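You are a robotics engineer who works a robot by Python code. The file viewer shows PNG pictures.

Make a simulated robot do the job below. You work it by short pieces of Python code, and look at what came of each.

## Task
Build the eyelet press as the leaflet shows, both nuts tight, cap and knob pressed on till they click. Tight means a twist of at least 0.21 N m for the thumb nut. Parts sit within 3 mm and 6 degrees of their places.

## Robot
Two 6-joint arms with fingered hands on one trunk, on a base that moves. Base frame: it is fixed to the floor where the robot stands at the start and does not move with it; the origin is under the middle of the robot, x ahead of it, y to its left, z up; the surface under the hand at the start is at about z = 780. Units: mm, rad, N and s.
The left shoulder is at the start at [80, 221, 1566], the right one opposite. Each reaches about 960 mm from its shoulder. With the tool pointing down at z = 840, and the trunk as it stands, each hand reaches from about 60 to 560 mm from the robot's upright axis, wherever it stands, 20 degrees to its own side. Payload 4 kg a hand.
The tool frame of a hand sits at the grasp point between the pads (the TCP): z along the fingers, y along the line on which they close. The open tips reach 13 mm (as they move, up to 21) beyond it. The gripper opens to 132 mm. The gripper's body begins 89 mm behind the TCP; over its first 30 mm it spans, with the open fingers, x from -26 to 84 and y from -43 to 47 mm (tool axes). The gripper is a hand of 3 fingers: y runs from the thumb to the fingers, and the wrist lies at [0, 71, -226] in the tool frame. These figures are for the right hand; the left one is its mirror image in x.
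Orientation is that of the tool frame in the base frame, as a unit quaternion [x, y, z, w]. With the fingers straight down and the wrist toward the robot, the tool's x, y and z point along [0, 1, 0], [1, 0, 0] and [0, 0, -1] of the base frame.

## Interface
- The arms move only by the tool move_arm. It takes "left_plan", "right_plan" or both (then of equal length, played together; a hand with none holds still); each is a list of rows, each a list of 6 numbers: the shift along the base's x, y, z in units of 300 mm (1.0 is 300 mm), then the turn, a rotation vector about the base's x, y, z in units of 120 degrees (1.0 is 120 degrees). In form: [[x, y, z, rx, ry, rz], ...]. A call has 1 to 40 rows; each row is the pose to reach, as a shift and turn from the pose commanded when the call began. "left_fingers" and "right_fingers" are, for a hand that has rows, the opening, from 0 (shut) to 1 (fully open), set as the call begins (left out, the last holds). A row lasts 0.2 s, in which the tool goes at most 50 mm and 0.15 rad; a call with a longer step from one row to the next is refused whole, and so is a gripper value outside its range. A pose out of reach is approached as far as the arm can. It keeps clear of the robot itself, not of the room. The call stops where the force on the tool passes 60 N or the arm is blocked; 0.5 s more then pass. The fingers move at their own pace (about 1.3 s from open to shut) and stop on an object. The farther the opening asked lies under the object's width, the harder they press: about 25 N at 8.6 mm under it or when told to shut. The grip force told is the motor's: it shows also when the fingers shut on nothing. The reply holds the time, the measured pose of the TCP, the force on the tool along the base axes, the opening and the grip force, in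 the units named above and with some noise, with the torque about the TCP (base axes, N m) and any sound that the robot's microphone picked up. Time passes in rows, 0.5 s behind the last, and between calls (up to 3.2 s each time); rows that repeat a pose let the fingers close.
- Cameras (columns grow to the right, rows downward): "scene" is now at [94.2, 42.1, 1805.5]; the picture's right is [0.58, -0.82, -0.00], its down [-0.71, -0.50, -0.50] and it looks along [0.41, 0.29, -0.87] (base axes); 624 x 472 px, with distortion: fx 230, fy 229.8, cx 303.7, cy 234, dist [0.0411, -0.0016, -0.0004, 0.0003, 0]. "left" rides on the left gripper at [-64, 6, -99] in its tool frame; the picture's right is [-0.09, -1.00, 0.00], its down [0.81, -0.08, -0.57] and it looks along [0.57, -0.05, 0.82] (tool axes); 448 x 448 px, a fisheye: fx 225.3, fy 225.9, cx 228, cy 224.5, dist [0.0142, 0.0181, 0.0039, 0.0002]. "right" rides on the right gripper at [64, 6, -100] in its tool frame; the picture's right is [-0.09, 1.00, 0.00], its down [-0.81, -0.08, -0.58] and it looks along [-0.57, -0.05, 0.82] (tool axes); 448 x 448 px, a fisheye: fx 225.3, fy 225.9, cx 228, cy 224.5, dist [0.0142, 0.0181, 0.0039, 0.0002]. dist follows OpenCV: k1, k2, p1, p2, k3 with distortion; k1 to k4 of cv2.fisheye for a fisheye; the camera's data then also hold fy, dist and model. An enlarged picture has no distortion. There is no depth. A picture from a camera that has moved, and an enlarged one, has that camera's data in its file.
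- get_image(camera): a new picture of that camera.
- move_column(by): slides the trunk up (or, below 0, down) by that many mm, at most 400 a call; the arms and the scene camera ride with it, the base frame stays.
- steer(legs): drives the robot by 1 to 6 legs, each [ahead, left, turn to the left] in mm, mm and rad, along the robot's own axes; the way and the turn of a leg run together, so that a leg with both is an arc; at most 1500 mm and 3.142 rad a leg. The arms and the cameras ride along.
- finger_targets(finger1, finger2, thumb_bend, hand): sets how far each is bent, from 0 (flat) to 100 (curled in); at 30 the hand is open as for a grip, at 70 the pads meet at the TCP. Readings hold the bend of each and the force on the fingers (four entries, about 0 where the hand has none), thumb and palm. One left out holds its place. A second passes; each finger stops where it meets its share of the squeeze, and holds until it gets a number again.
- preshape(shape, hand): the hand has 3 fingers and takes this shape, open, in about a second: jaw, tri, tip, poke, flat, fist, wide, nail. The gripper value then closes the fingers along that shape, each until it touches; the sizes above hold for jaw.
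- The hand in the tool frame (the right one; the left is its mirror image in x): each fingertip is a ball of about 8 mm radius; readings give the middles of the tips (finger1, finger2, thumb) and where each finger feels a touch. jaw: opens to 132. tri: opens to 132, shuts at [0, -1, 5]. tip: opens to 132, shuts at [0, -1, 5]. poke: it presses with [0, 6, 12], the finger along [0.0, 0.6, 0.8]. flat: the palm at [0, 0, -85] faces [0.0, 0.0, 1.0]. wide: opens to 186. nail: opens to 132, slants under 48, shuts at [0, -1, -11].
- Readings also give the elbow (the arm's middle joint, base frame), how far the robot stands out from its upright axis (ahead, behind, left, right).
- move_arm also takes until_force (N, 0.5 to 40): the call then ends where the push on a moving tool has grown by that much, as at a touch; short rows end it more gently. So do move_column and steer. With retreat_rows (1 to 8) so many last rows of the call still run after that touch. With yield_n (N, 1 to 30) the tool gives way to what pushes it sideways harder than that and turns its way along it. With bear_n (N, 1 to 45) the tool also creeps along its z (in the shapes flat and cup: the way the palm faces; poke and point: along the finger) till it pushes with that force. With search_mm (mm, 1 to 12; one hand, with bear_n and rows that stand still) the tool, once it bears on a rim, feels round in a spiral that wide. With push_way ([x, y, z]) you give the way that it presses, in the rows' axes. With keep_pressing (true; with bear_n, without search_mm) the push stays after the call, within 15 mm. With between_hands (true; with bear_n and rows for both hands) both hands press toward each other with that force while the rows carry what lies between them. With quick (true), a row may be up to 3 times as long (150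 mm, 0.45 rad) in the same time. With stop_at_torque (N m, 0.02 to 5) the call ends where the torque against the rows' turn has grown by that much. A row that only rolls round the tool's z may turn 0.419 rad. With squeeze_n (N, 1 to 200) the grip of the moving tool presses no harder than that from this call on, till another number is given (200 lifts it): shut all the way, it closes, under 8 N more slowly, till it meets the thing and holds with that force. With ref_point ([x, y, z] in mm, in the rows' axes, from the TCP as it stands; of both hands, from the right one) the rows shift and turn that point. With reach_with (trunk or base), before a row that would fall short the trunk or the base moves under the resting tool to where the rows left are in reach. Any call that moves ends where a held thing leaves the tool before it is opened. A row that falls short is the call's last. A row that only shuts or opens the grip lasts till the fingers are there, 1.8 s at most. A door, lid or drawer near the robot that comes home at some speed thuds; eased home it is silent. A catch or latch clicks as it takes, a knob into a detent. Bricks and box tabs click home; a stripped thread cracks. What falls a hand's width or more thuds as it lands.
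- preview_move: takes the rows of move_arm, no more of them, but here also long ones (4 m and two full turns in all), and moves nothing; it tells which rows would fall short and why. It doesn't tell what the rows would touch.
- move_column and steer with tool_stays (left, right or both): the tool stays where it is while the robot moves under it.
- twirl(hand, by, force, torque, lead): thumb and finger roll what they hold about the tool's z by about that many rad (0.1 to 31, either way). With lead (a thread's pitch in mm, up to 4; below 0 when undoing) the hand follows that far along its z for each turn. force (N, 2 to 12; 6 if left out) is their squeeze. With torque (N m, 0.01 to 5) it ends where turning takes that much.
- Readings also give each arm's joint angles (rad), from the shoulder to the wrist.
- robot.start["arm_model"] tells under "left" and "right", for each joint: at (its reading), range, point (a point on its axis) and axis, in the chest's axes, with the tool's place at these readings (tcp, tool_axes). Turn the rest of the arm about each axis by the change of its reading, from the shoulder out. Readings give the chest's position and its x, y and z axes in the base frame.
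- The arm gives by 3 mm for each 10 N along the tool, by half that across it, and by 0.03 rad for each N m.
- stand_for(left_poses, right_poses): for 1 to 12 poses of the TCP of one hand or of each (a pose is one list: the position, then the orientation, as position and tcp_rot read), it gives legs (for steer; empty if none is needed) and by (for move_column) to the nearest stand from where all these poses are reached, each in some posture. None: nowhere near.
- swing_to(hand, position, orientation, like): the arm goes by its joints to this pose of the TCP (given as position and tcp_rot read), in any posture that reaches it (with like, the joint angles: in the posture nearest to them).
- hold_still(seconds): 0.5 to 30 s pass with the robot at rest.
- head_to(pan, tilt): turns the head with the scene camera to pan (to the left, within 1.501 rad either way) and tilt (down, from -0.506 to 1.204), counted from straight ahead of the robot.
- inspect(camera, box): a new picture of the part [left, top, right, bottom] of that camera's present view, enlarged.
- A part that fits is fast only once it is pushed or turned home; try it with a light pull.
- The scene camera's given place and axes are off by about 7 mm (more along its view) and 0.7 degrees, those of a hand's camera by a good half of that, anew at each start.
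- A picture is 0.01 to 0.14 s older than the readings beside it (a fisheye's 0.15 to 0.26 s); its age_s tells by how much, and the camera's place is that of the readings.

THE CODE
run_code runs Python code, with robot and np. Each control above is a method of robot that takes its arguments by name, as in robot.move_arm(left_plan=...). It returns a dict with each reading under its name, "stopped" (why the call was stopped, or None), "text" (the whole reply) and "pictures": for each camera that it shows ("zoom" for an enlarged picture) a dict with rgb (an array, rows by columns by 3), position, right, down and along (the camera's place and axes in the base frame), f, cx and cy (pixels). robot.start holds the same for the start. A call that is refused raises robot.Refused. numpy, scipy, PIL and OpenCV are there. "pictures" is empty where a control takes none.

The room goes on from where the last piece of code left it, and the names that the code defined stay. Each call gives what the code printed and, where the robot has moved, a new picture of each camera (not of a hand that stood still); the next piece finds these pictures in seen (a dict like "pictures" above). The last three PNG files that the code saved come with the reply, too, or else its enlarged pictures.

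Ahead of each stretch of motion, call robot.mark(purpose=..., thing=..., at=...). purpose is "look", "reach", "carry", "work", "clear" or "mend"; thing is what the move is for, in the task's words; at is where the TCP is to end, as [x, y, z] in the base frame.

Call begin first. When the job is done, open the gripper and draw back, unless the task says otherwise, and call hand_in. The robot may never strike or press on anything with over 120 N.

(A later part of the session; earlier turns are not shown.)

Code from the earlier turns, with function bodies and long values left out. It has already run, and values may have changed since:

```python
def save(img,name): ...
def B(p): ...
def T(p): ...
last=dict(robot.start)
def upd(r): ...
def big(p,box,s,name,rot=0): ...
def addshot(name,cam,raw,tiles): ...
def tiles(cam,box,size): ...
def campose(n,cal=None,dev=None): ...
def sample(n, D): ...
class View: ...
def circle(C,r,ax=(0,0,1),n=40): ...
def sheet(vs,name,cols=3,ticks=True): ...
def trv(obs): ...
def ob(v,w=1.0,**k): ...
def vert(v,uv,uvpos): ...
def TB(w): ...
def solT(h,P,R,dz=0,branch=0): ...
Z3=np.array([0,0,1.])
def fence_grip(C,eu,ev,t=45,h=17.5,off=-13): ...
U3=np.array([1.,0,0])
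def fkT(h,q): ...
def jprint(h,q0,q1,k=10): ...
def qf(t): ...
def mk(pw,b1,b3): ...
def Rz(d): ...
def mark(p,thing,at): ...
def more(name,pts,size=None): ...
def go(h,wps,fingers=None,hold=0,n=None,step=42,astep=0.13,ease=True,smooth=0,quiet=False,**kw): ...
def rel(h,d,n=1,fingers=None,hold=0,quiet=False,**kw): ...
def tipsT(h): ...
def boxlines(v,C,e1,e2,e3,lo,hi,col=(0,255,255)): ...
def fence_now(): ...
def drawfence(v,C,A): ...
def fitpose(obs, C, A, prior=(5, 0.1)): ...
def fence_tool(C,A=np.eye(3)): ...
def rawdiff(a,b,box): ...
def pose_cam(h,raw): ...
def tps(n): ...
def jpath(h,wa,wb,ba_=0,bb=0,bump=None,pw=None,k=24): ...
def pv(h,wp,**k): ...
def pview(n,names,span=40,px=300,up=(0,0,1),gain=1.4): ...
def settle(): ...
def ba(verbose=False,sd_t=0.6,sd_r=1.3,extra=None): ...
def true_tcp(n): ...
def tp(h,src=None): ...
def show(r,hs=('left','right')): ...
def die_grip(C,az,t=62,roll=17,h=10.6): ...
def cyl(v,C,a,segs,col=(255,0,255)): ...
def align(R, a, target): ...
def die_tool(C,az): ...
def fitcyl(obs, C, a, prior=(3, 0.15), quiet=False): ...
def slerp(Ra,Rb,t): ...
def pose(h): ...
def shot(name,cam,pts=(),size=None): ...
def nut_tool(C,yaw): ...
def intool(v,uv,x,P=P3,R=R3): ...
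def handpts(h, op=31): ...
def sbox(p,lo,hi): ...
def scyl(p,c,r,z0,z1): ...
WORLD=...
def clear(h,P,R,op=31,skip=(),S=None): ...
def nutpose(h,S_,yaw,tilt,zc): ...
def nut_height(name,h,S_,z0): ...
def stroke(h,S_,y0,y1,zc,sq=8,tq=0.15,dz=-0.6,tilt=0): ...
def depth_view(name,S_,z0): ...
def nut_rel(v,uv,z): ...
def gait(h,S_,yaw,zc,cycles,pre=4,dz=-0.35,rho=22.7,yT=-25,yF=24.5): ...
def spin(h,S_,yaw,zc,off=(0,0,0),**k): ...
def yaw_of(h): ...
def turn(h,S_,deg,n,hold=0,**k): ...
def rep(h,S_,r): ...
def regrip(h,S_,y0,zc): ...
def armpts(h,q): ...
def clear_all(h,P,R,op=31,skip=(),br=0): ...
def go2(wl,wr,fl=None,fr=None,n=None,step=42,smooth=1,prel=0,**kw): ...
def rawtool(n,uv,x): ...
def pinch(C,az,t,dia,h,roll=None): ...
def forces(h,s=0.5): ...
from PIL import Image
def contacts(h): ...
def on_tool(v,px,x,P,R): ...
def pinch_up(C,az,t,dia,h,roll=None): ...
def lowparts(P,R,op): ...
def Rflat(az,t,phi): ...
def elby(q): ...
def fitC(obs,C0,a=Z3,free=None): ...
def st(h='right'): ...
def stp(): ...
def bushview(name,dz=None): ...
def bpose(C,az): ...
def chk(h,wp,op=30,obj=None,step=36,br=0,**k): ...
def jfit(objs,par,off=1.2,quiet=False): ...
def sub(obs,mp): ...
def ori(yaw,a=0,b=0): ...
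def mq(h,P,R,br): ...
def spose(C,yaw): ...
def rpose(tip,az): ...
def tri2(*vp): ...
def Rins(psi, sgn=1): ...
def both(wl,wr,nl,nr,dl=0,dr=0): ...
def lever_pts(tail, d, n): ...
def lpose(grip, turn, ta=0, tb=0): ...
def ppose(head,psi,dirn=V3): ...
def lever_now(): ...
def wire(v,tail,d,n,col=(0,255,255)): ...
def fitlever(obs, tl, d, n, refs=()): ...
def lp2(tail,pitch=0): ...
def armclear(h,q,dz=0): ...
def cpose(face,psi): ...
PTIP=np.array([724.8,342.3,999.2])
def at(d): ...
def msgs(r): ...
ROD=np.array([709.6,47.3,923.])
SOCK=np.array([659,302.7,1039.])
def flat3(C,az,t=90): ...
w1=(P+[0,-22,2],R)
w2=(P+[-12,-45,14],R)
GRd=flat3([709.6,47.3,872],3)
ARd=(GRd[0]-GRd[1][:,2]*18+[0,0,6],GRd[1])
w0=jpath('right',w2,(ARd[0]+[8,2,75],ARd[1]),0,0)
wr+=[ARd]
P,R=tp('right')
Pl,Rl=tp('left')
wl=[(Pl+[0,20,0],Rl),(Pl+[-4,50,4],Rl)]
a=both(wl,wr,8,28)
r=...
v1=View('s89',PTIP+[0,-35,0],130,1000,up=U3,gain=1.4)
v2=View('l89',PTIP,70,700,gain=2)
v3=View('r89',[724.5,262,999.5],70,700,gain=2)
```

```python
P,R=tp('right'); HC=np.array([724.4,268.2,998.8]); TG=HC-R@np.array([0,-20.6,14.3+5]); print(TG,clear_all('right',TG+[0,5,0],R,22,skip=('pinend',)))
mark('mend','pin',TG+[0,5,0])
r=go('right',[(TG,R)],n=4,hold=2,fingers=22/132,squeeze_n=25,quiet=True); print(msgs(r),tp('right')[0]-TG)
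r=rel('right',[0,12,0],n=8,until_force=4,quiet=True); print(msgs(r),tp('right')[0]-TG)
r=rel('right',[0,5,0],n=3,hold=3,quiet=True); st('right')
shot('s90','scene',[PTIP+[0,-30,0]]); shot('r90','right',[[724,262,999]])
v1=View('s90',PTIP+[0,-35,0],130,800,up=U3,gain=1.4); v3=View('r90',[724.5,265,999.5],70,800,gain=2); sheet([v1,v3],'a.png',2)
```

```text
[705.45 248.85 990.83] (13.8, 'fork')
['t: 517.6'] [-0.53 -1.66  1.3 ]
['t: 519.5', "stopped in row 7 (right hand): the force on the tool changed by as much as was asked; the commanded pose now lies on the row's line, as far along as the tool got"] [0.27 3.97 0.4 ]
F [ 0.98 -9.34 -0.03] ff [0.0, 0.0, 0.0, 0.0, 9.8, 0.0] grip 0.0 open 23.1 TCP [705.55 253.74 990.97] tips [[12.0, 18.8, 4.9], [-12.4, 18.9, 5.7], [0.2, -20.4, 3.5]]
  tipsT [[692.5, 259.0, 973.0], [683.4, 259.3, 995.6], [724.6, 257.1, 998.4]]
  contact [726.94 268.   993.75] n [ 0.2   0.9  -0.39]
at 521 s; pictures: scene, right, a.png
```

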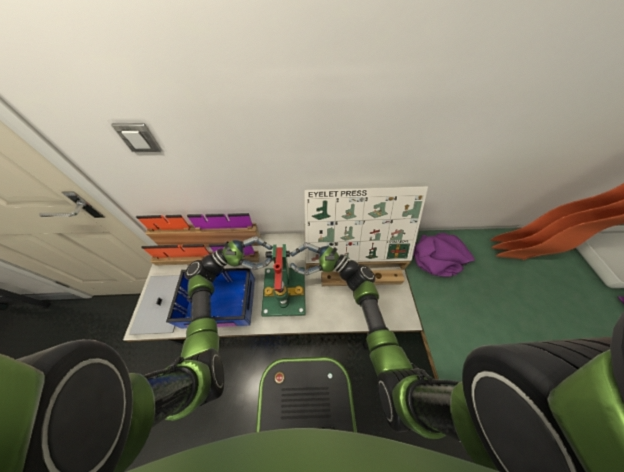

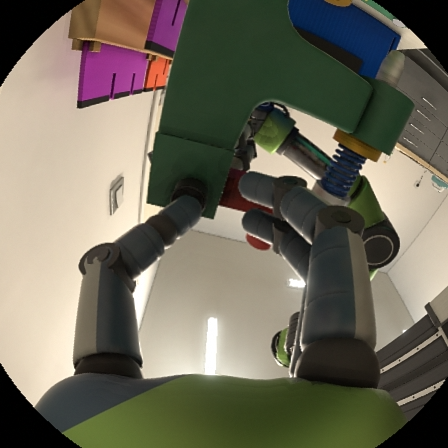

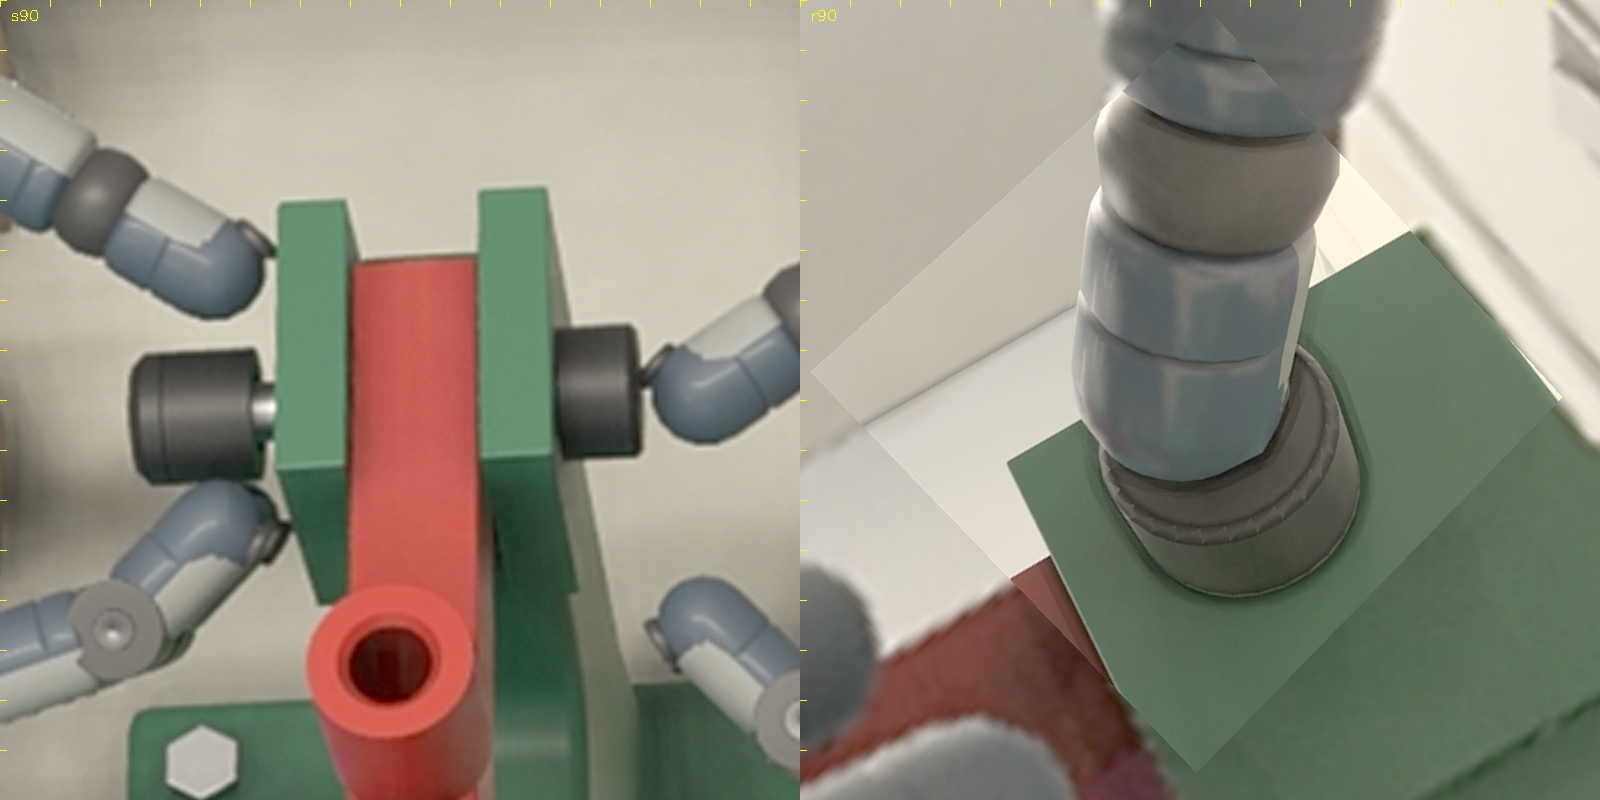

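```python
mark('mend','cap',tp('left')[0])
a=dict(right_plan=[list(np.r_[B(np.array([0,3.2*min(1,(i+1)/2),0]))/300,0,0,0]) for i in range(3)],left_plan=[list(np.r_[B(np.array([-0.5,4.0*min(1,(i+1)/2),-0.5]))/300,0,0,0]) for i in range(3)])
r=upd(robot.move_arm(**a)); print(msgs(r),T(r['right_force']))
r=rel('left',[0,0,0],n=1,hold=3,fingers=0,squeeze_n=18,quiet=True); print(msgs(r)); st('left'); print('right',T(r['right_mean force']))
Pc2=tp('left')[0]
r=rel('left',[0,4,0],n=2,hold=0,quiet=True,yield_n=1.5); print(msgs(r),T(r['left_force']))
r=rel('left',[0,-14.5,0],n=12,hold=3,quiet=True,yield_n=1.5); print(msgs(r),T(r['left_mean force']),tp('left')[0]-Pc2,'right',T(r['right_mean force']),tp('right')[0])
shot('s91','scene',[PTIP+[0,-30,0]]); v2=View('s91',PTIP+[0,-35,0],130,800,up=U3,gain=1.4); v1=View('s86',PTIP+[0,-35,0],130,800,up=U3,gain=1.4); sheet([v1,v2],'a.png',2)
```

```text
['t: 522.0'] [  0.73 -15.64  -0.5 ]
['t: 524.2']
F [ 0.58 -0.21  0.35] ff [8.5, 7.8, 0.0, 0.0, 17.9, 0.1] grip 17.9 open 12.1 TCP [ 726.07  344.2  1000.44] tips [[-11.5, 14.9, 4.6], [12.3, 12.2, 4.9], [0.0, -13.1, 4.1]]
  tipsT [[718.1, 340.3, 983.2], [709.4, 339.7, 1005.5], [737.5, 339.5, 1006.4]]
  contact [720.84 340.19 988.73] n [ 0.45 -0.02  0.89]
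  contact [ 714.01  340.43 1003.67] n [ 0.92  0.14 -0.37]
  contact [ 731.96  339.5  1004.07] n [-0.92 -0.01 -0.39]
right [ -0.75 -17.3   -0.85]
['t: 525.2'] [0.6  0.21 0.6 ]
['t: 528.4'] [0.36 5.04 0.22] [ 0.53 -4.03 -0.18] right [ -1.61 -18.35  -0.95] [704.79 253.32 991.18]
at 528 s; pictures: scene, left, a.png
```

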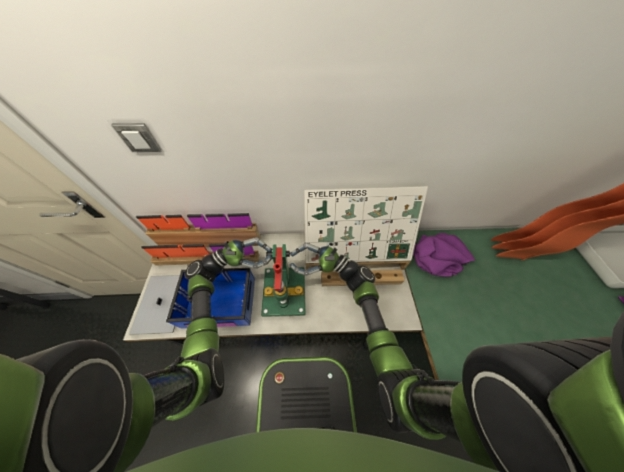

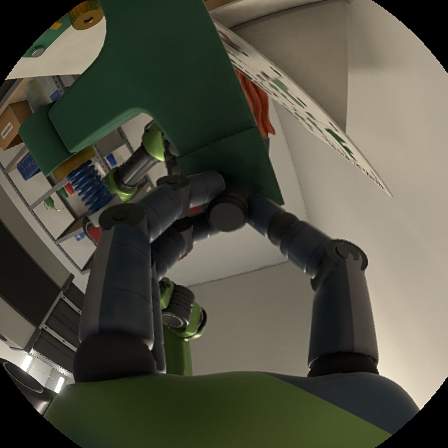

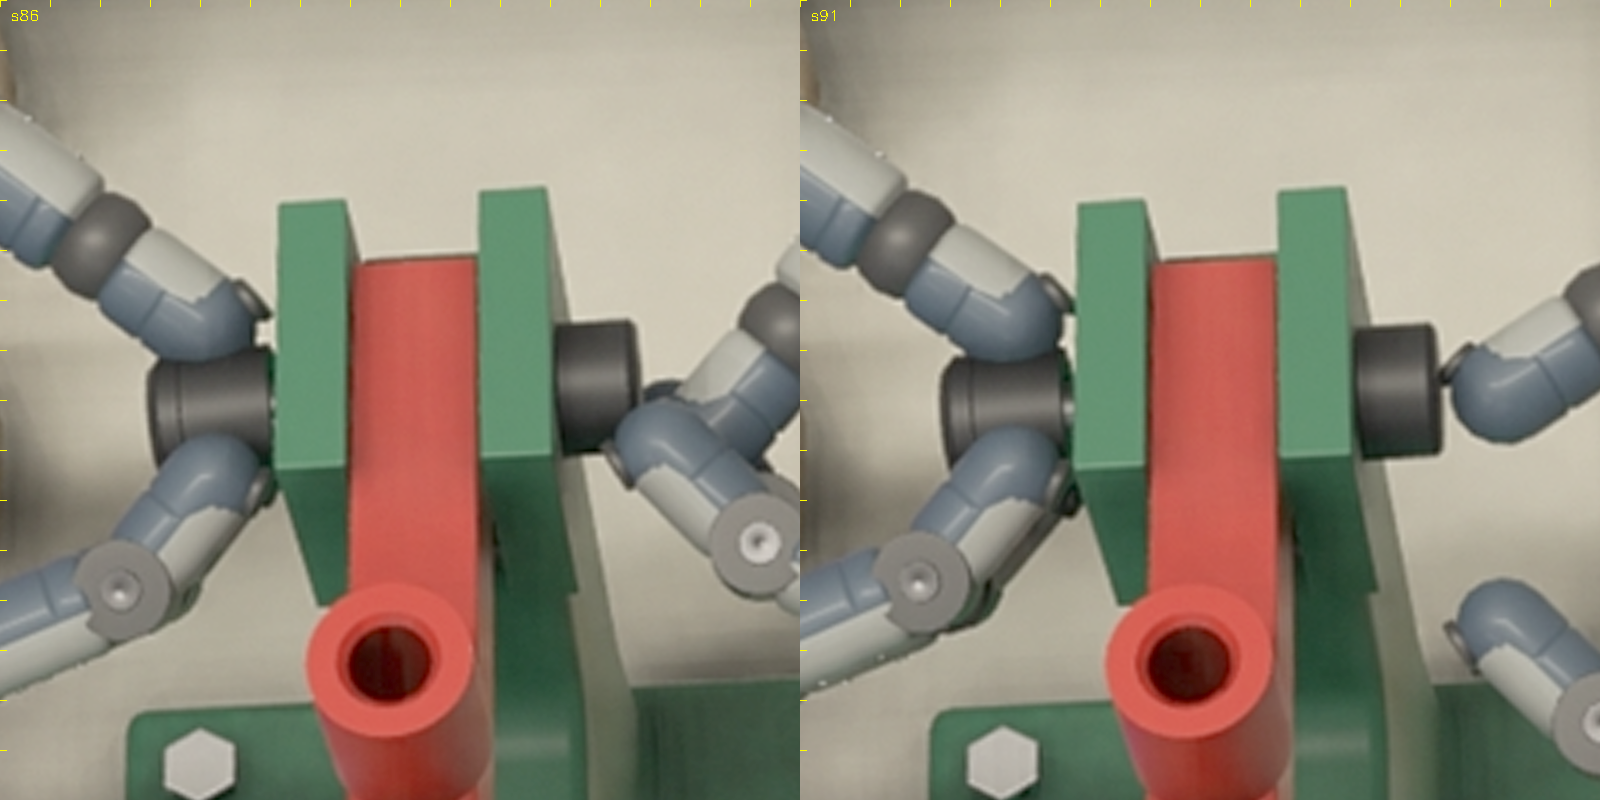

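```python
r=rel('left',[0,-5,0],n=5,hold=3,quiet=True); print(msgs(r),T(r['left_mean force']),tp('left')[0]-Pc2,'right',T(r['right_mean force']),tp('right')[0]); st('left'); print(last['left_touch'])
shot('s92','scene',[PTIP+[0,-30,0]]); v2=View('s92',PTIP+[0,-35,0],130,800,up=U3,gain=1.4); sheet([v1,v2],'a.png',2)
```

```text
['t: 530.1', 'heard: snap'] [-0.02 10.26 -0.24] [ 1.4  -5.95  0.97] right [ -2.22 -20.37  -1.09] [704.74 253.17 991.12]
F [-0.02 10.26 -0.24] ff [11.5, 9.4, 0.0, 0.0, 23.4, 0.0] grip 18.2 open 13.2 TCP [ 727.46  338.26 1001.41] tips [[-11.5, 14.9, 4.6], [12.3, 12.2, 4.9], [0.0, -13.1, 4.1]]
  tipsT [[719.5, 334.4, 984.2], [710.8, 333.8, 1006.5], [738.9, 333.6, 1007.4]]
  contact [722.54 334.72 989.84] n [0.47 0.05 0.88]
  contact [ 715.33  334.77 1004.58] n [ 0.91  0.2  -0.38]
  contact [ 733.67  332.64 1005.66] n [-0.93 -0.18 -0.31]
[[-7.9, 9.6, 4.0], [8.5, 9.1, 3.8], [0.9, -7.7, 5.3]]
at 530 s; pictures: scene, a.png
```

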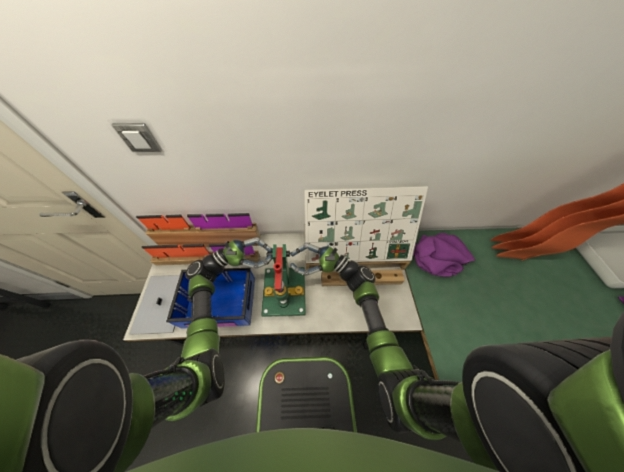

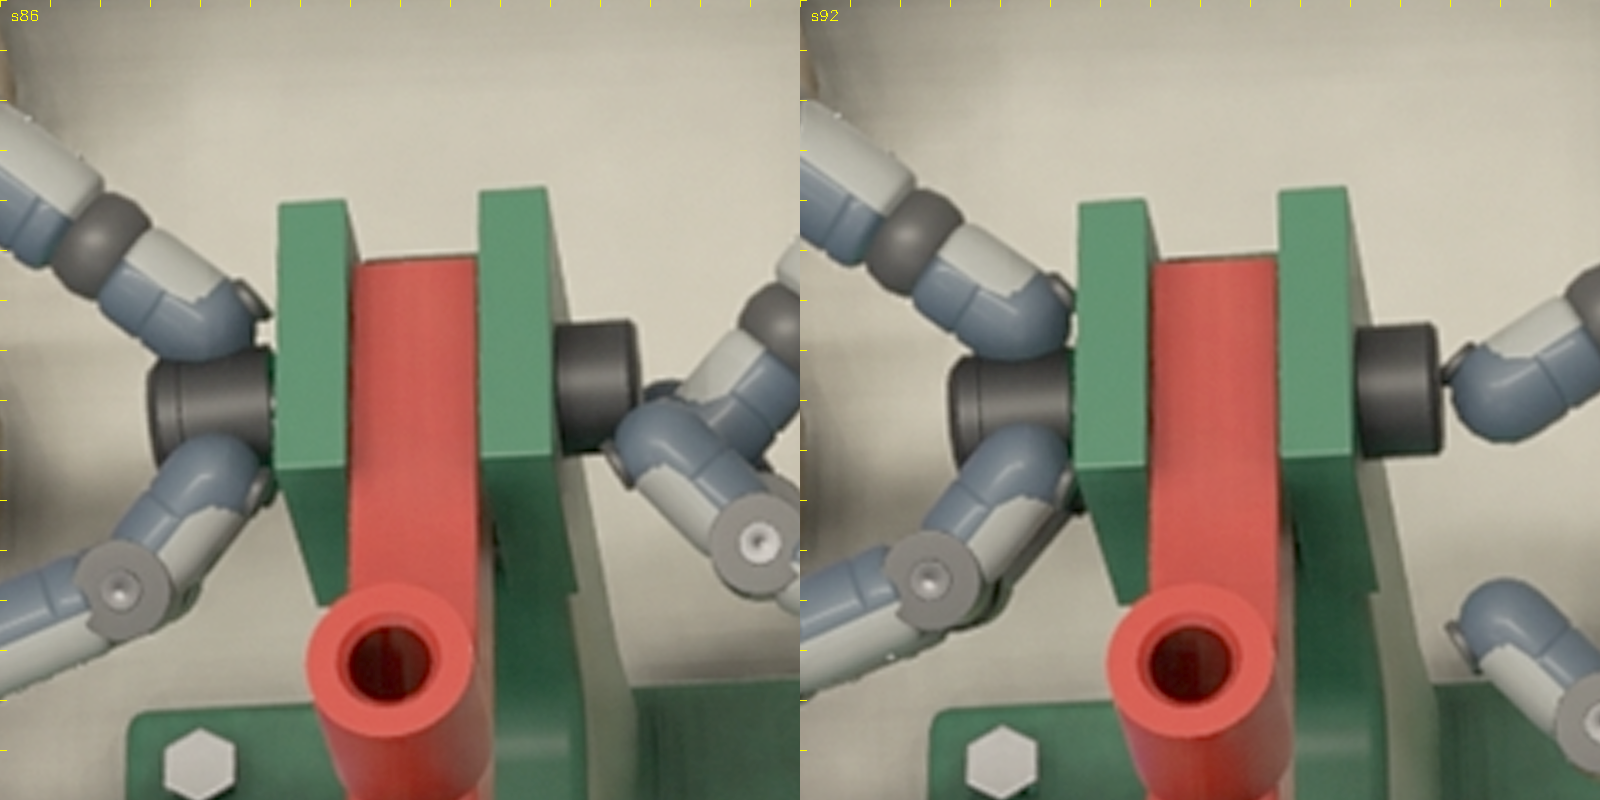

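```python
mark('work','cap',tp('left')[0])
r=rel('left',[0,6,0],n=4,hold=3,quiet=True); F=T(r['left_mean force']); print(msgs(r),F)
for i in range(4):
    if F[1]<-1.9 or 'pop' in r['text']: break
    d=float(np.clip((F[1]+2.6)/2.2,0.5,2.0)); r=rel('left',[0,d,0],n=2,hold=3,quiet=True); F=T(r['left_mean force']); print(round(d,1),msgs(r),F,tp('left')[0]-Pc2)
```

```text
['t: 531.6'] [ 1.47 -0.85  0.04]
0.8 ['t: 532.7'] [ 1.71 -4.29 -0.15] [ 0.86 -4.3   0.33]
at 533 s; pictures: scene
```

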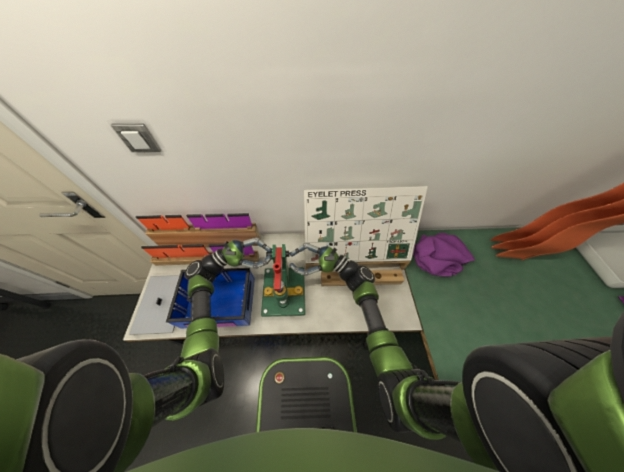

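```python
mark('clear','cap',tp('left')[0]+[0,50,0])
r=rel('left',[0.3,-2.0,0],n=2,hold=2,quiet=True); print(msgs(r),T(r['left_mean force']))
r=rel('left',[0,0.6,0],n=2,hold=1,fingers=26/132,quiet=True); print(msgs(r),last['left_finger forces'],last['left_opening'])
a=dict(left_plan=[list(np.r_[B(np.array([0,d,0.]))/300,0,0,0]) for d in (4,12,24,38,48,52)],right_plan=[list(np.r_[B(np.array([0,-d,0.]))/300,0,0,0]) for d in (2,6,12,20,28,32)])
r=upd(robot.move_arm(**a,right_fingers=30/132)); print(msgs(r)); settle()
shot('s93','scene',[PTIP+[0,-30,0]]); v2=View('s93',PTIP+[0,-35,0],130,800,up=U3,gain=1.4); shot('l93','left',[[724,335,999],SOCK]); v3=View('l93',[710,325,1005],110,800,gain=2); sheet([v2,v3],'a.png',2)
P,R=tp('right'); w2=(P+[0,-14,14],R)
GRd=flat3([709.6,47.3,872],0); ARd=(GRd[0]-GRd[1][:,2]*16+[0,0,6],GRd[1])
w0=jpath('right',w2,(ARd[0]+[12,2,75],ARd[1]),0,0); wr=[w2]
for i,(Pw,Rw) in enumerate(w0):
    s=(i+1)/len(w0); Pw=Pw.copy(); Pw[2]=np.interp(s,[0,.5,.8,1],[1008,1005,982,w0[-1][0][2]])
    if i%2: wr.append((Pw,Rw))
wr+=[ARd]
print([ (clear_all('right',Pw,Rw,32)[0],round(elby(mq('right',Pw,Rw,0)[1]))) for Pw,Rw in wr]); pv('right',wr,smooth=1)
```

```text
['t: 533.6'] [ 0.99 -1.04 -0.46]
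['t: 535.4'] [0.0, 0.0, 0.1, 0.0, 3.3, 0.0] 27.8
['t: 537.8']
[(36.8, -223), (42.5, -221), (49.3, -220), (64.7, -218), (79.2, -216), (68.0, -213), (57.4, -211), (48.5, -208), (34.1, -205), (25.9, -202), (21.0, -200), (16.7, -198), (14.0, -197), (12.6, -200)]
27 every row is in reach
at 538 s; pictures: scene, right, left, a.png
```

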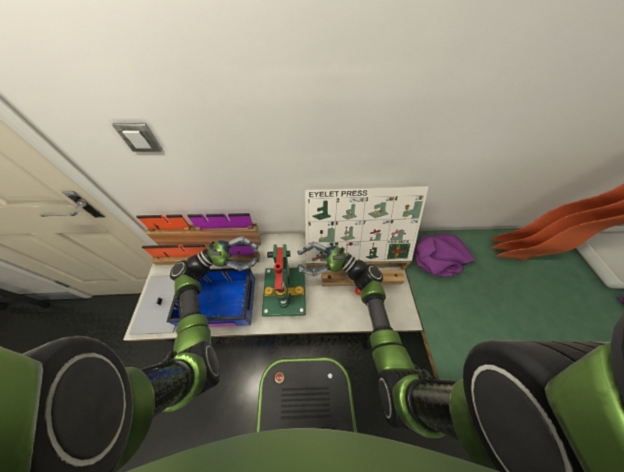

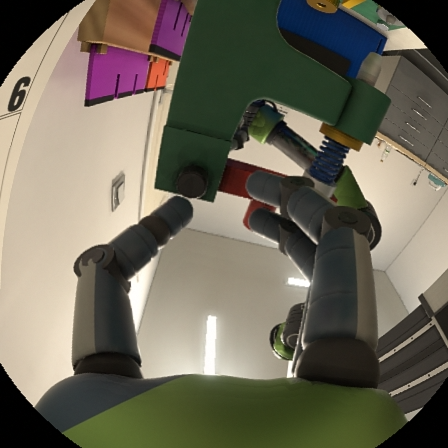

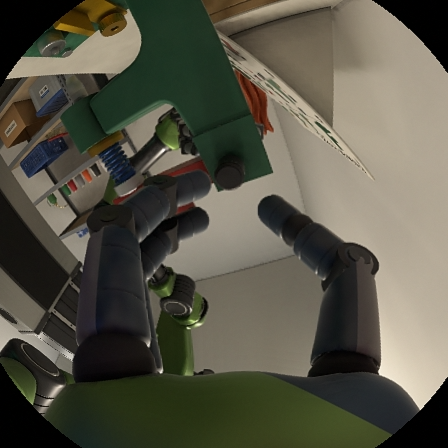

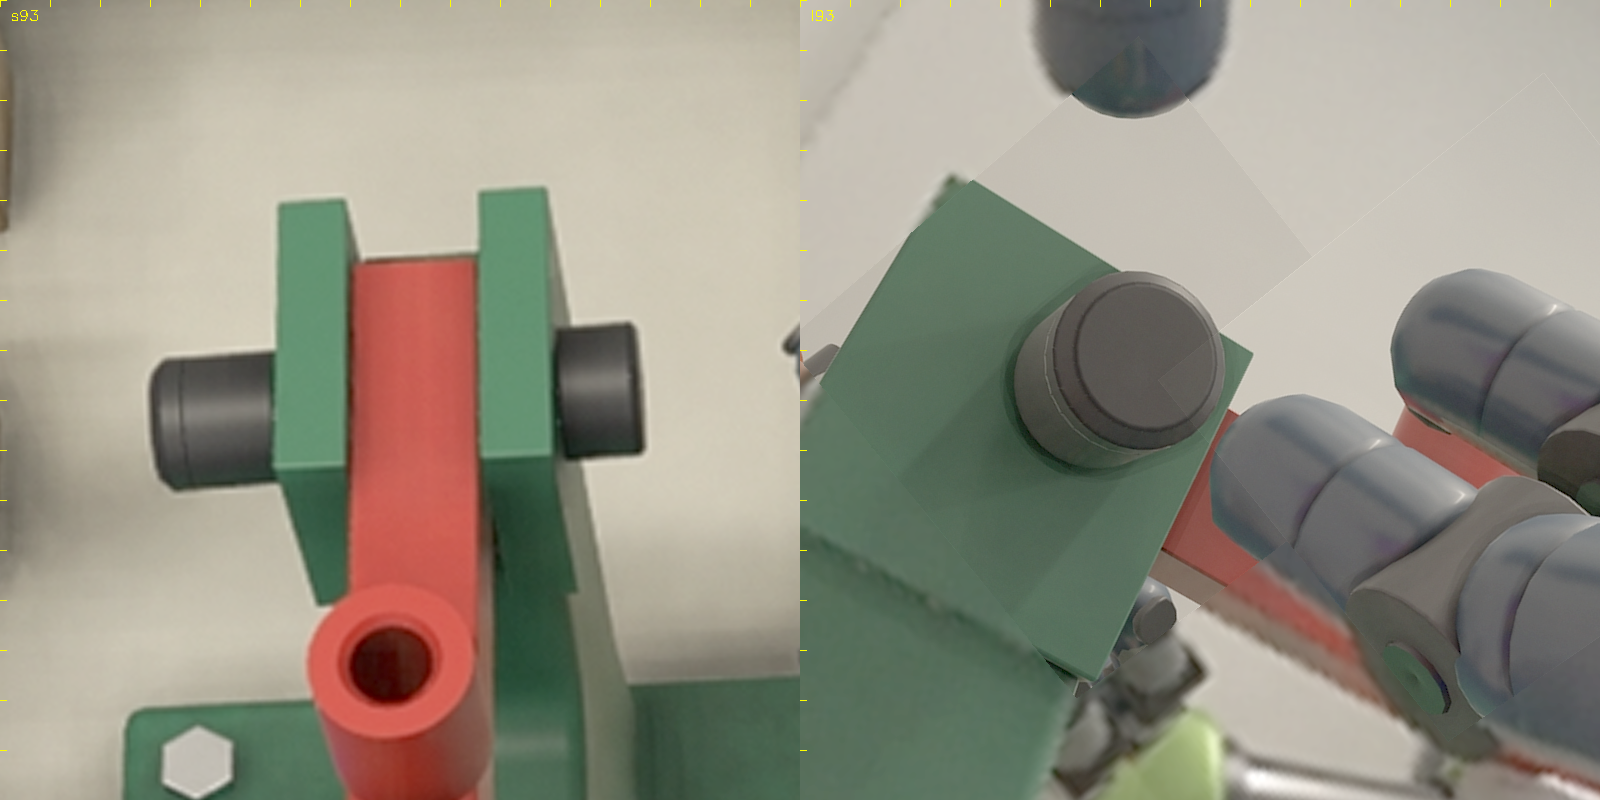

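```python
mark('reach','rod',ARd[0])
r=go('right',wr,smooth=1,hold=1,fingers=32/132); print(msgs(r)); settle()
shot('s94','scene',[ROD+[0,0,-40],SOCK]); shot('r94','right',[ROD+[0,0,-10],ROD+[0,0,-55],ROD+[0,0,-100]])
v1=View('s94',ROD+[0,0,-45],130,800); v2=View('r94',ROD+[0,0,-40],150,800)
for v in (v1,v2): cyl(v,ROD,Z3,[(0,4),(-6,6),(-103,6)])
sheet([v1,v2],'a.png',2)
```

```text
t 544.2 stopped None
right T [688.82  47.61 877.96] (read [688.61  48.54 877.6 ] ) y [ 0. -1.  0.] z [1. 0. 0.] F [ 0.23  0.66 -0.3 ] M [ 0.03 -0.01 -0.01] open 32.0 grip 0.1 ff [0.1, 0.0, 0.0, 0.0, 0.0, 0.1] touch None q [ 0.23 -0.4   0.    1.36  1.98 -1.06 -0.72]
['t: 544.2']
at 545 s; pictures: scene, right, a.png
```

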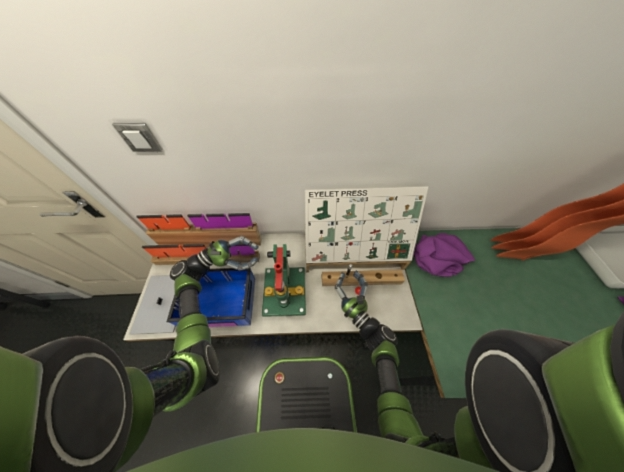

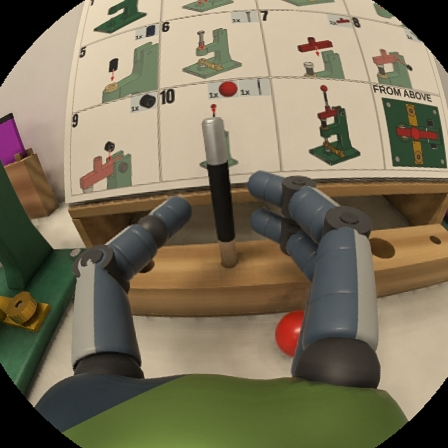

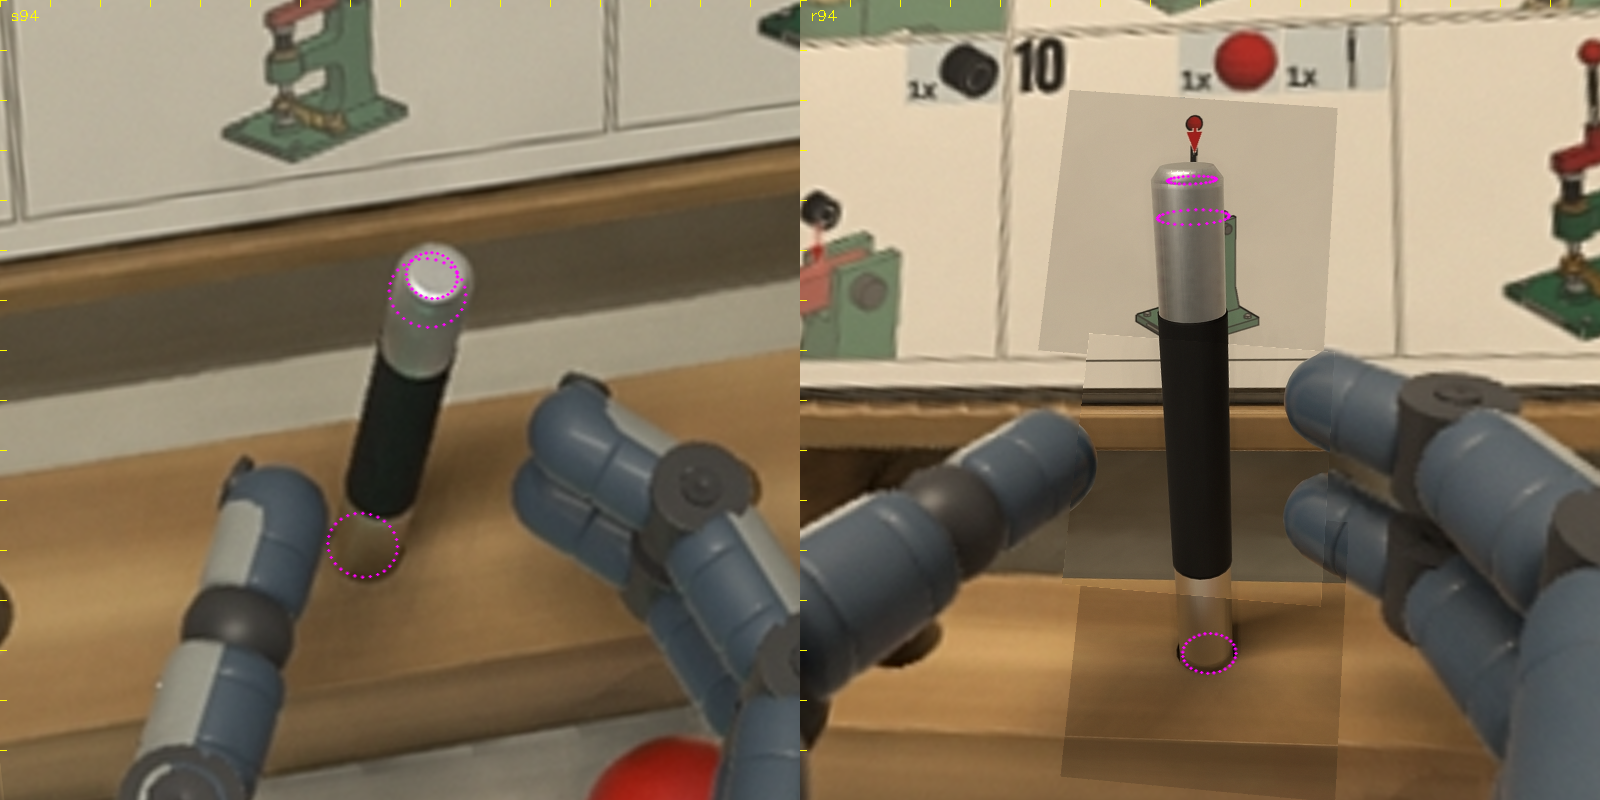

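```python
z1=robot.inspect(camera='right',box=[295,75,385,175])['pictures']['zoom']['rgb']; z2=robot.inspect(camera='right',box=[195,70,275,150])['pictures']['zoom']['rgb']
z3=robot.inspect(camera='scene',box=[335,236,395,268])['pictures']['zoom']['rgb']
ims=[np.array(Image.fromarray(z).resize((int(z.shape[1]*700/z.shape[0]),700),Image.LANCZOS)) for z in (z1,z2)]
save(np.hstack(ims),'a.png'); save(np.array(Image.fromarray(z3).resize((int(z3.shape[1]*700/z3.shape[0]),700),Image.LANCZOS)),'b.png')
```

```text
at 545 s; pictures: a.png, b.png
```

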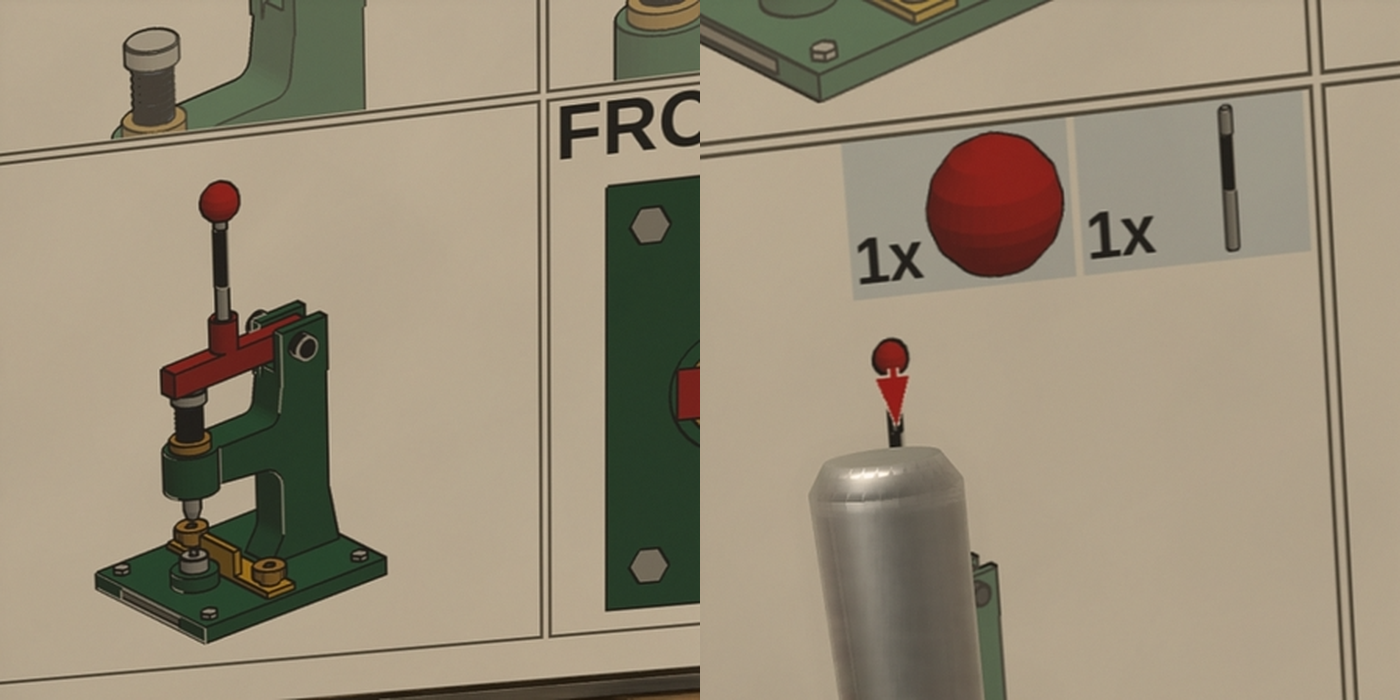

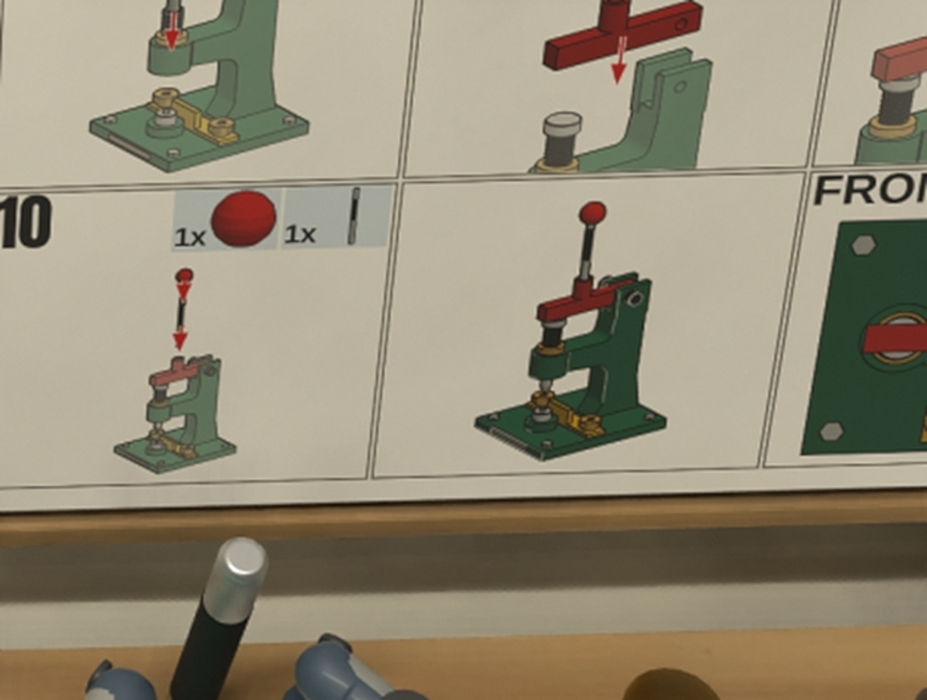

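```python
oR=[('s',v2,6,p,.2) for p in [(353,200),(424,200),(358,305),(426,305),(376,590),(431,590)]]+[('p',v2,0,(388,168),.4)]+[('s',v1,6,p,.25) for p in [(391,300),(470,305),(384,345),(457,350),(410,530)]]+[('p',v1,0,(434,275),.4)]
o_,_,_=jfit({'rod':(ROD,Z3,3,.02,oR)},{}); c,a=o_['rod']; RODc=c; mid=c-a*54
GRd=flat3(mid,0); mark('reach','rod',GRd[0])
r=go('right',[GRd],n=3,hold=2,quiet=True); print(tp('right')[0]-GRd[0])
r=rel('right',[0,0,0],n=1,hold=3,fingers=0,squeeze_n=16,quiet=True); st()
```

```text
rod [709.64  47.96 924.77] axis [ 0.4   0.05 57.3 ]
{} {'r94': array([0., 0., 0.]), 's94': array([-0.95, -1.18, -0.17])} res [-0.8 -0.4  0.2 -0.4 -0.7 -0.7 -0.4  0.1  0.4  0.4 -1.9 -0.3  0.1  1.2  0.1]
[-1.2  -0.54  0.45]
F [ 0.03 -0.14 -0.11] ff [8.1, 7.7, 0.0, 0.0, 15.6, 0.0] grip 16.0 open 9.0 TCP [703.97  47.02 871.54] tips [[11.4, 12.4, 5.2], [-11.8, 11.0, 5.3], [0.0, -12.4, 3.1]]
  tipsT [[709.2, 34.7, 883.0], [709.3, 36.0, 859.8], [707.0, 59.4, 871.5]]
  contact [708.07  40.85 883.56] n [-0.18  0.98  0.09]
  contact [708.59  41.2  860.26] n [-0.14  0.99  0.09]
  contact [707.95  53.43 871.73] n [ 0.15 -0.99  0.04]
at 549 s; pictures: scene, right
```

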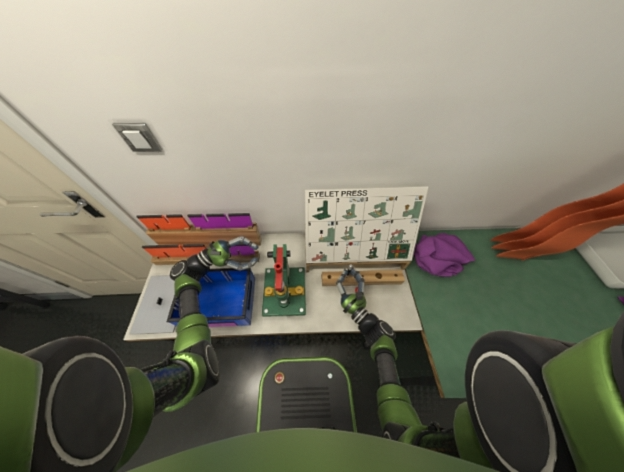

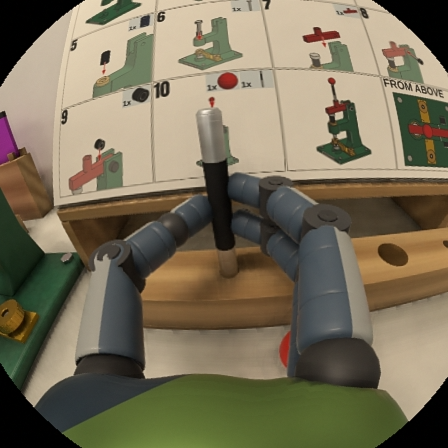

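```python
P,R=tp('right'); R0=R; top=np.array([708.4,47.2,924.8]); RDt=(R.T@(top-[0,0,144]-P),R.T@Z3)
def dpose(bot,az): R=align(Rz(az)@R0,RDt[1],Z3); return np.array(bot,float)-R@RDt[0],R
b0=top-[0,0,144]; ED=dpose(SOCK+[0,0,9],28)
wr=[dpose(b0+[0,0,52],0),dpose([716,70,890],0),dpose([718,135,970],6),dpose([695,215,1035],16),dpose(SOCK+[4,-22,17],26),ED]
WORLD.pop('rod',None); OD=np.array([np.r_[RDt[0]+RDt[1]*z,7] for z in (6,30,60,130)])
chk('right',wr,op=10,obj=OD)
```

```text
[704.  47. 890.] 0.78 (31.8, 'leaflet') (-20.7, 'rack') (-203, array([ 0.2 , -0.38,  0.  ,  1.38,  1.97, -1.01, -0.68]))
[704.  47. 924.] 0.72 (50.1, 'leaflet') (13.0, 'rack') (-199, array([ 0.2 , -0.43,  0.  ,  1.54,  1.91, -0.98, -0.57]))
[708.  59. 955.] 0.68 (63.9, 'leaflet') (28.5, 'leaflet') (-206, array([ 0.12, -0.47,  0.  ,  1.66,  1.9 , -0.88, -0.49]))
[712.  73. 985.] 0.66 (75.8, 'leaflet') (38.4, 'leaflet') (-215, array([ 0.05, -0.49,  0.  ,  1.77,  1.86, -0.79, -0.41]))
[ 712.   94. 1011.] 0.64 (88.0, 'leaflet') (54.1, 'leaflet') (-226, array([-0.03, -0.51,  0.  ,  1.87,  1.81, -0.73, -0.32]))
[ 713.  116. 1037.] 0.62 (100.1, 'leaflet') (66.6, 'leaflet') (-237, array([-0.1 , -0.52,  0.  ,  1.95,  1.74, -0.68, -0.22]))
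[ 713.  137. 1063.] 0.54 (97.2, 'pinend') (79.6, 'leaflet') (-247, array([-0.17, -0.52,  0.  ,  2.03,  1.65, -0.64, -0.11]))
[ 706.  162. 1084.] 0.48 (83.9, 'lever') (96.4, 'leaflet') (-258, array([-0.24, -0.53,  0.  ,  2.09,  1.57, -0.62, -0.01]))
[ 698.  188. 1105.] 0.42 (78.4, 'lever') (73.1, 'pinend') (-268, array([-0.32, -0.52,  0.  ,  2.15,  1.48, -0.61,  0.1 ]))
[ 691.  213. 1125.] 0.36 (83.9, 'lever') (56.6, 'pinend') (-276, array([-0.39, -0.51,  0.  ,  2.2 ,  1.39, -0.6 ,  0.22]))
[ 677.  242. 1135.] 0.34 (87.7, 'lever') (44.6, 'lever') (-284, array([-0.46, -0.5 ,  0.  ,  2.23,  1.34, -0.61,  0.27]))
[ 663.  271. 1144.] 0.32 (88.9, 'lever') (19.8, 'lever') (-290, array([-0.53, -0.48,  0.  ,  2.24,  1.3 , -0.63,  0.33]))
[ 657.  291. 1142.] 0.34 (82.2, 'lever') (10.4, 'lever') (-292, array([-0.58, -0.46,  0.  ,  2.22,  1.29, -0.62,  0.34]))
[ 655.  300. 1139.] 0.36 (77.9, 'lever') (7.0, 'lever') (-292, array([-0.6 , -0.45,  0.  ,  2.21,  1.29, -0.61,  0.33]))
14 every row is in reach
at 549 s; pictures: scene
```

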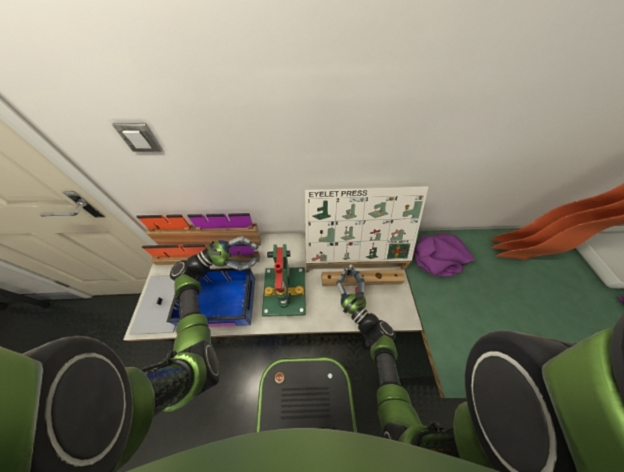

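```python
mark('carry','rod',ED[0])
r=rel('right',[0,0,46],n=6,quiet=True,yield_n=2); print(msgs(r),T(r['right_force']))
r=go('right',wr[1:],step=26,smooth=1,hold=1); settle(); st()
P,R=tp('right'); bt=P+R@RDt[0]; ax=R@RDt[1]
shot('r95','right',[bt,bt+ax*45,bt+ax*130]); shot('l95','left',[bt,bt+ax*60]); shot('s95','scene',[bt+ax*20])
v1=View('r95',bt+ax*10,90,600,gain=1.2); v2=View('l95',bt+ax*20,110,600,gain=1.6); v3=View('s95',bt+ax*20,110,600)
for v in (v1,v2,v3): cyl(v,bt,ax,[(0,4),(3,6),(60,6)]); cyl(v,SOCK,Z3,[(0,12),(0,7.8),(-29,12)],(0,255,255))
sheet([v1,v2,v3],'a.png',3)
```

```text
['t: 550.3'] [-1.18 -0.33 -1.8 ]
t 554.2 stopped None
right T [ 655.93  300.69 1139.56] (read [ 656.24  300.98 1139.1 ] ) y [ 0.47 -0.88 -0.  ] z [ 0.88  0.47 -0.  ] F [ 0.52  0.88 -1.7 ] M [0.01 0.05 0.  ] open 9.0 grip 16.3 ff [7.7, 7.9, 0.0, 0.0, 15.5, 0.0] touch [[11.6, 5.3, 4.3], [-12.0, 5.5, 4.8], [0.0, -5.8, 4.2]] q [-0.61 -0.46  0.    2.22  1.29 -0.6   0.34]
F [-0.11 -0.   -2.06] ff [7.8, 7.9, 0.1, 0.0, 15.6, 0.0] grip 15.6 open 9.0 TCP [ 655.97  300.65 1139.55] tips [[11.4, 12.4, 5.2], [-12.0, 11.9, 5.0], [0.0, -12.4, 3.1]]
  tipsT [[666.4, 292.2, 1150.9], [666.0, 292.6, 1127.5], [652.8, 313.0, 1139.6]]
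  contact [ 663.44  296.92 1151.23] n [-0.54  0.84  0.06]
  contact [ 663.47  297.9  1128.43] n [-0.42  0.89  0.15]
  contact [ 656.66  307.16 1139.15] n [ 0.55 -0.83 -0.06]
at 555 s; pictures: scene, right, a.png
```

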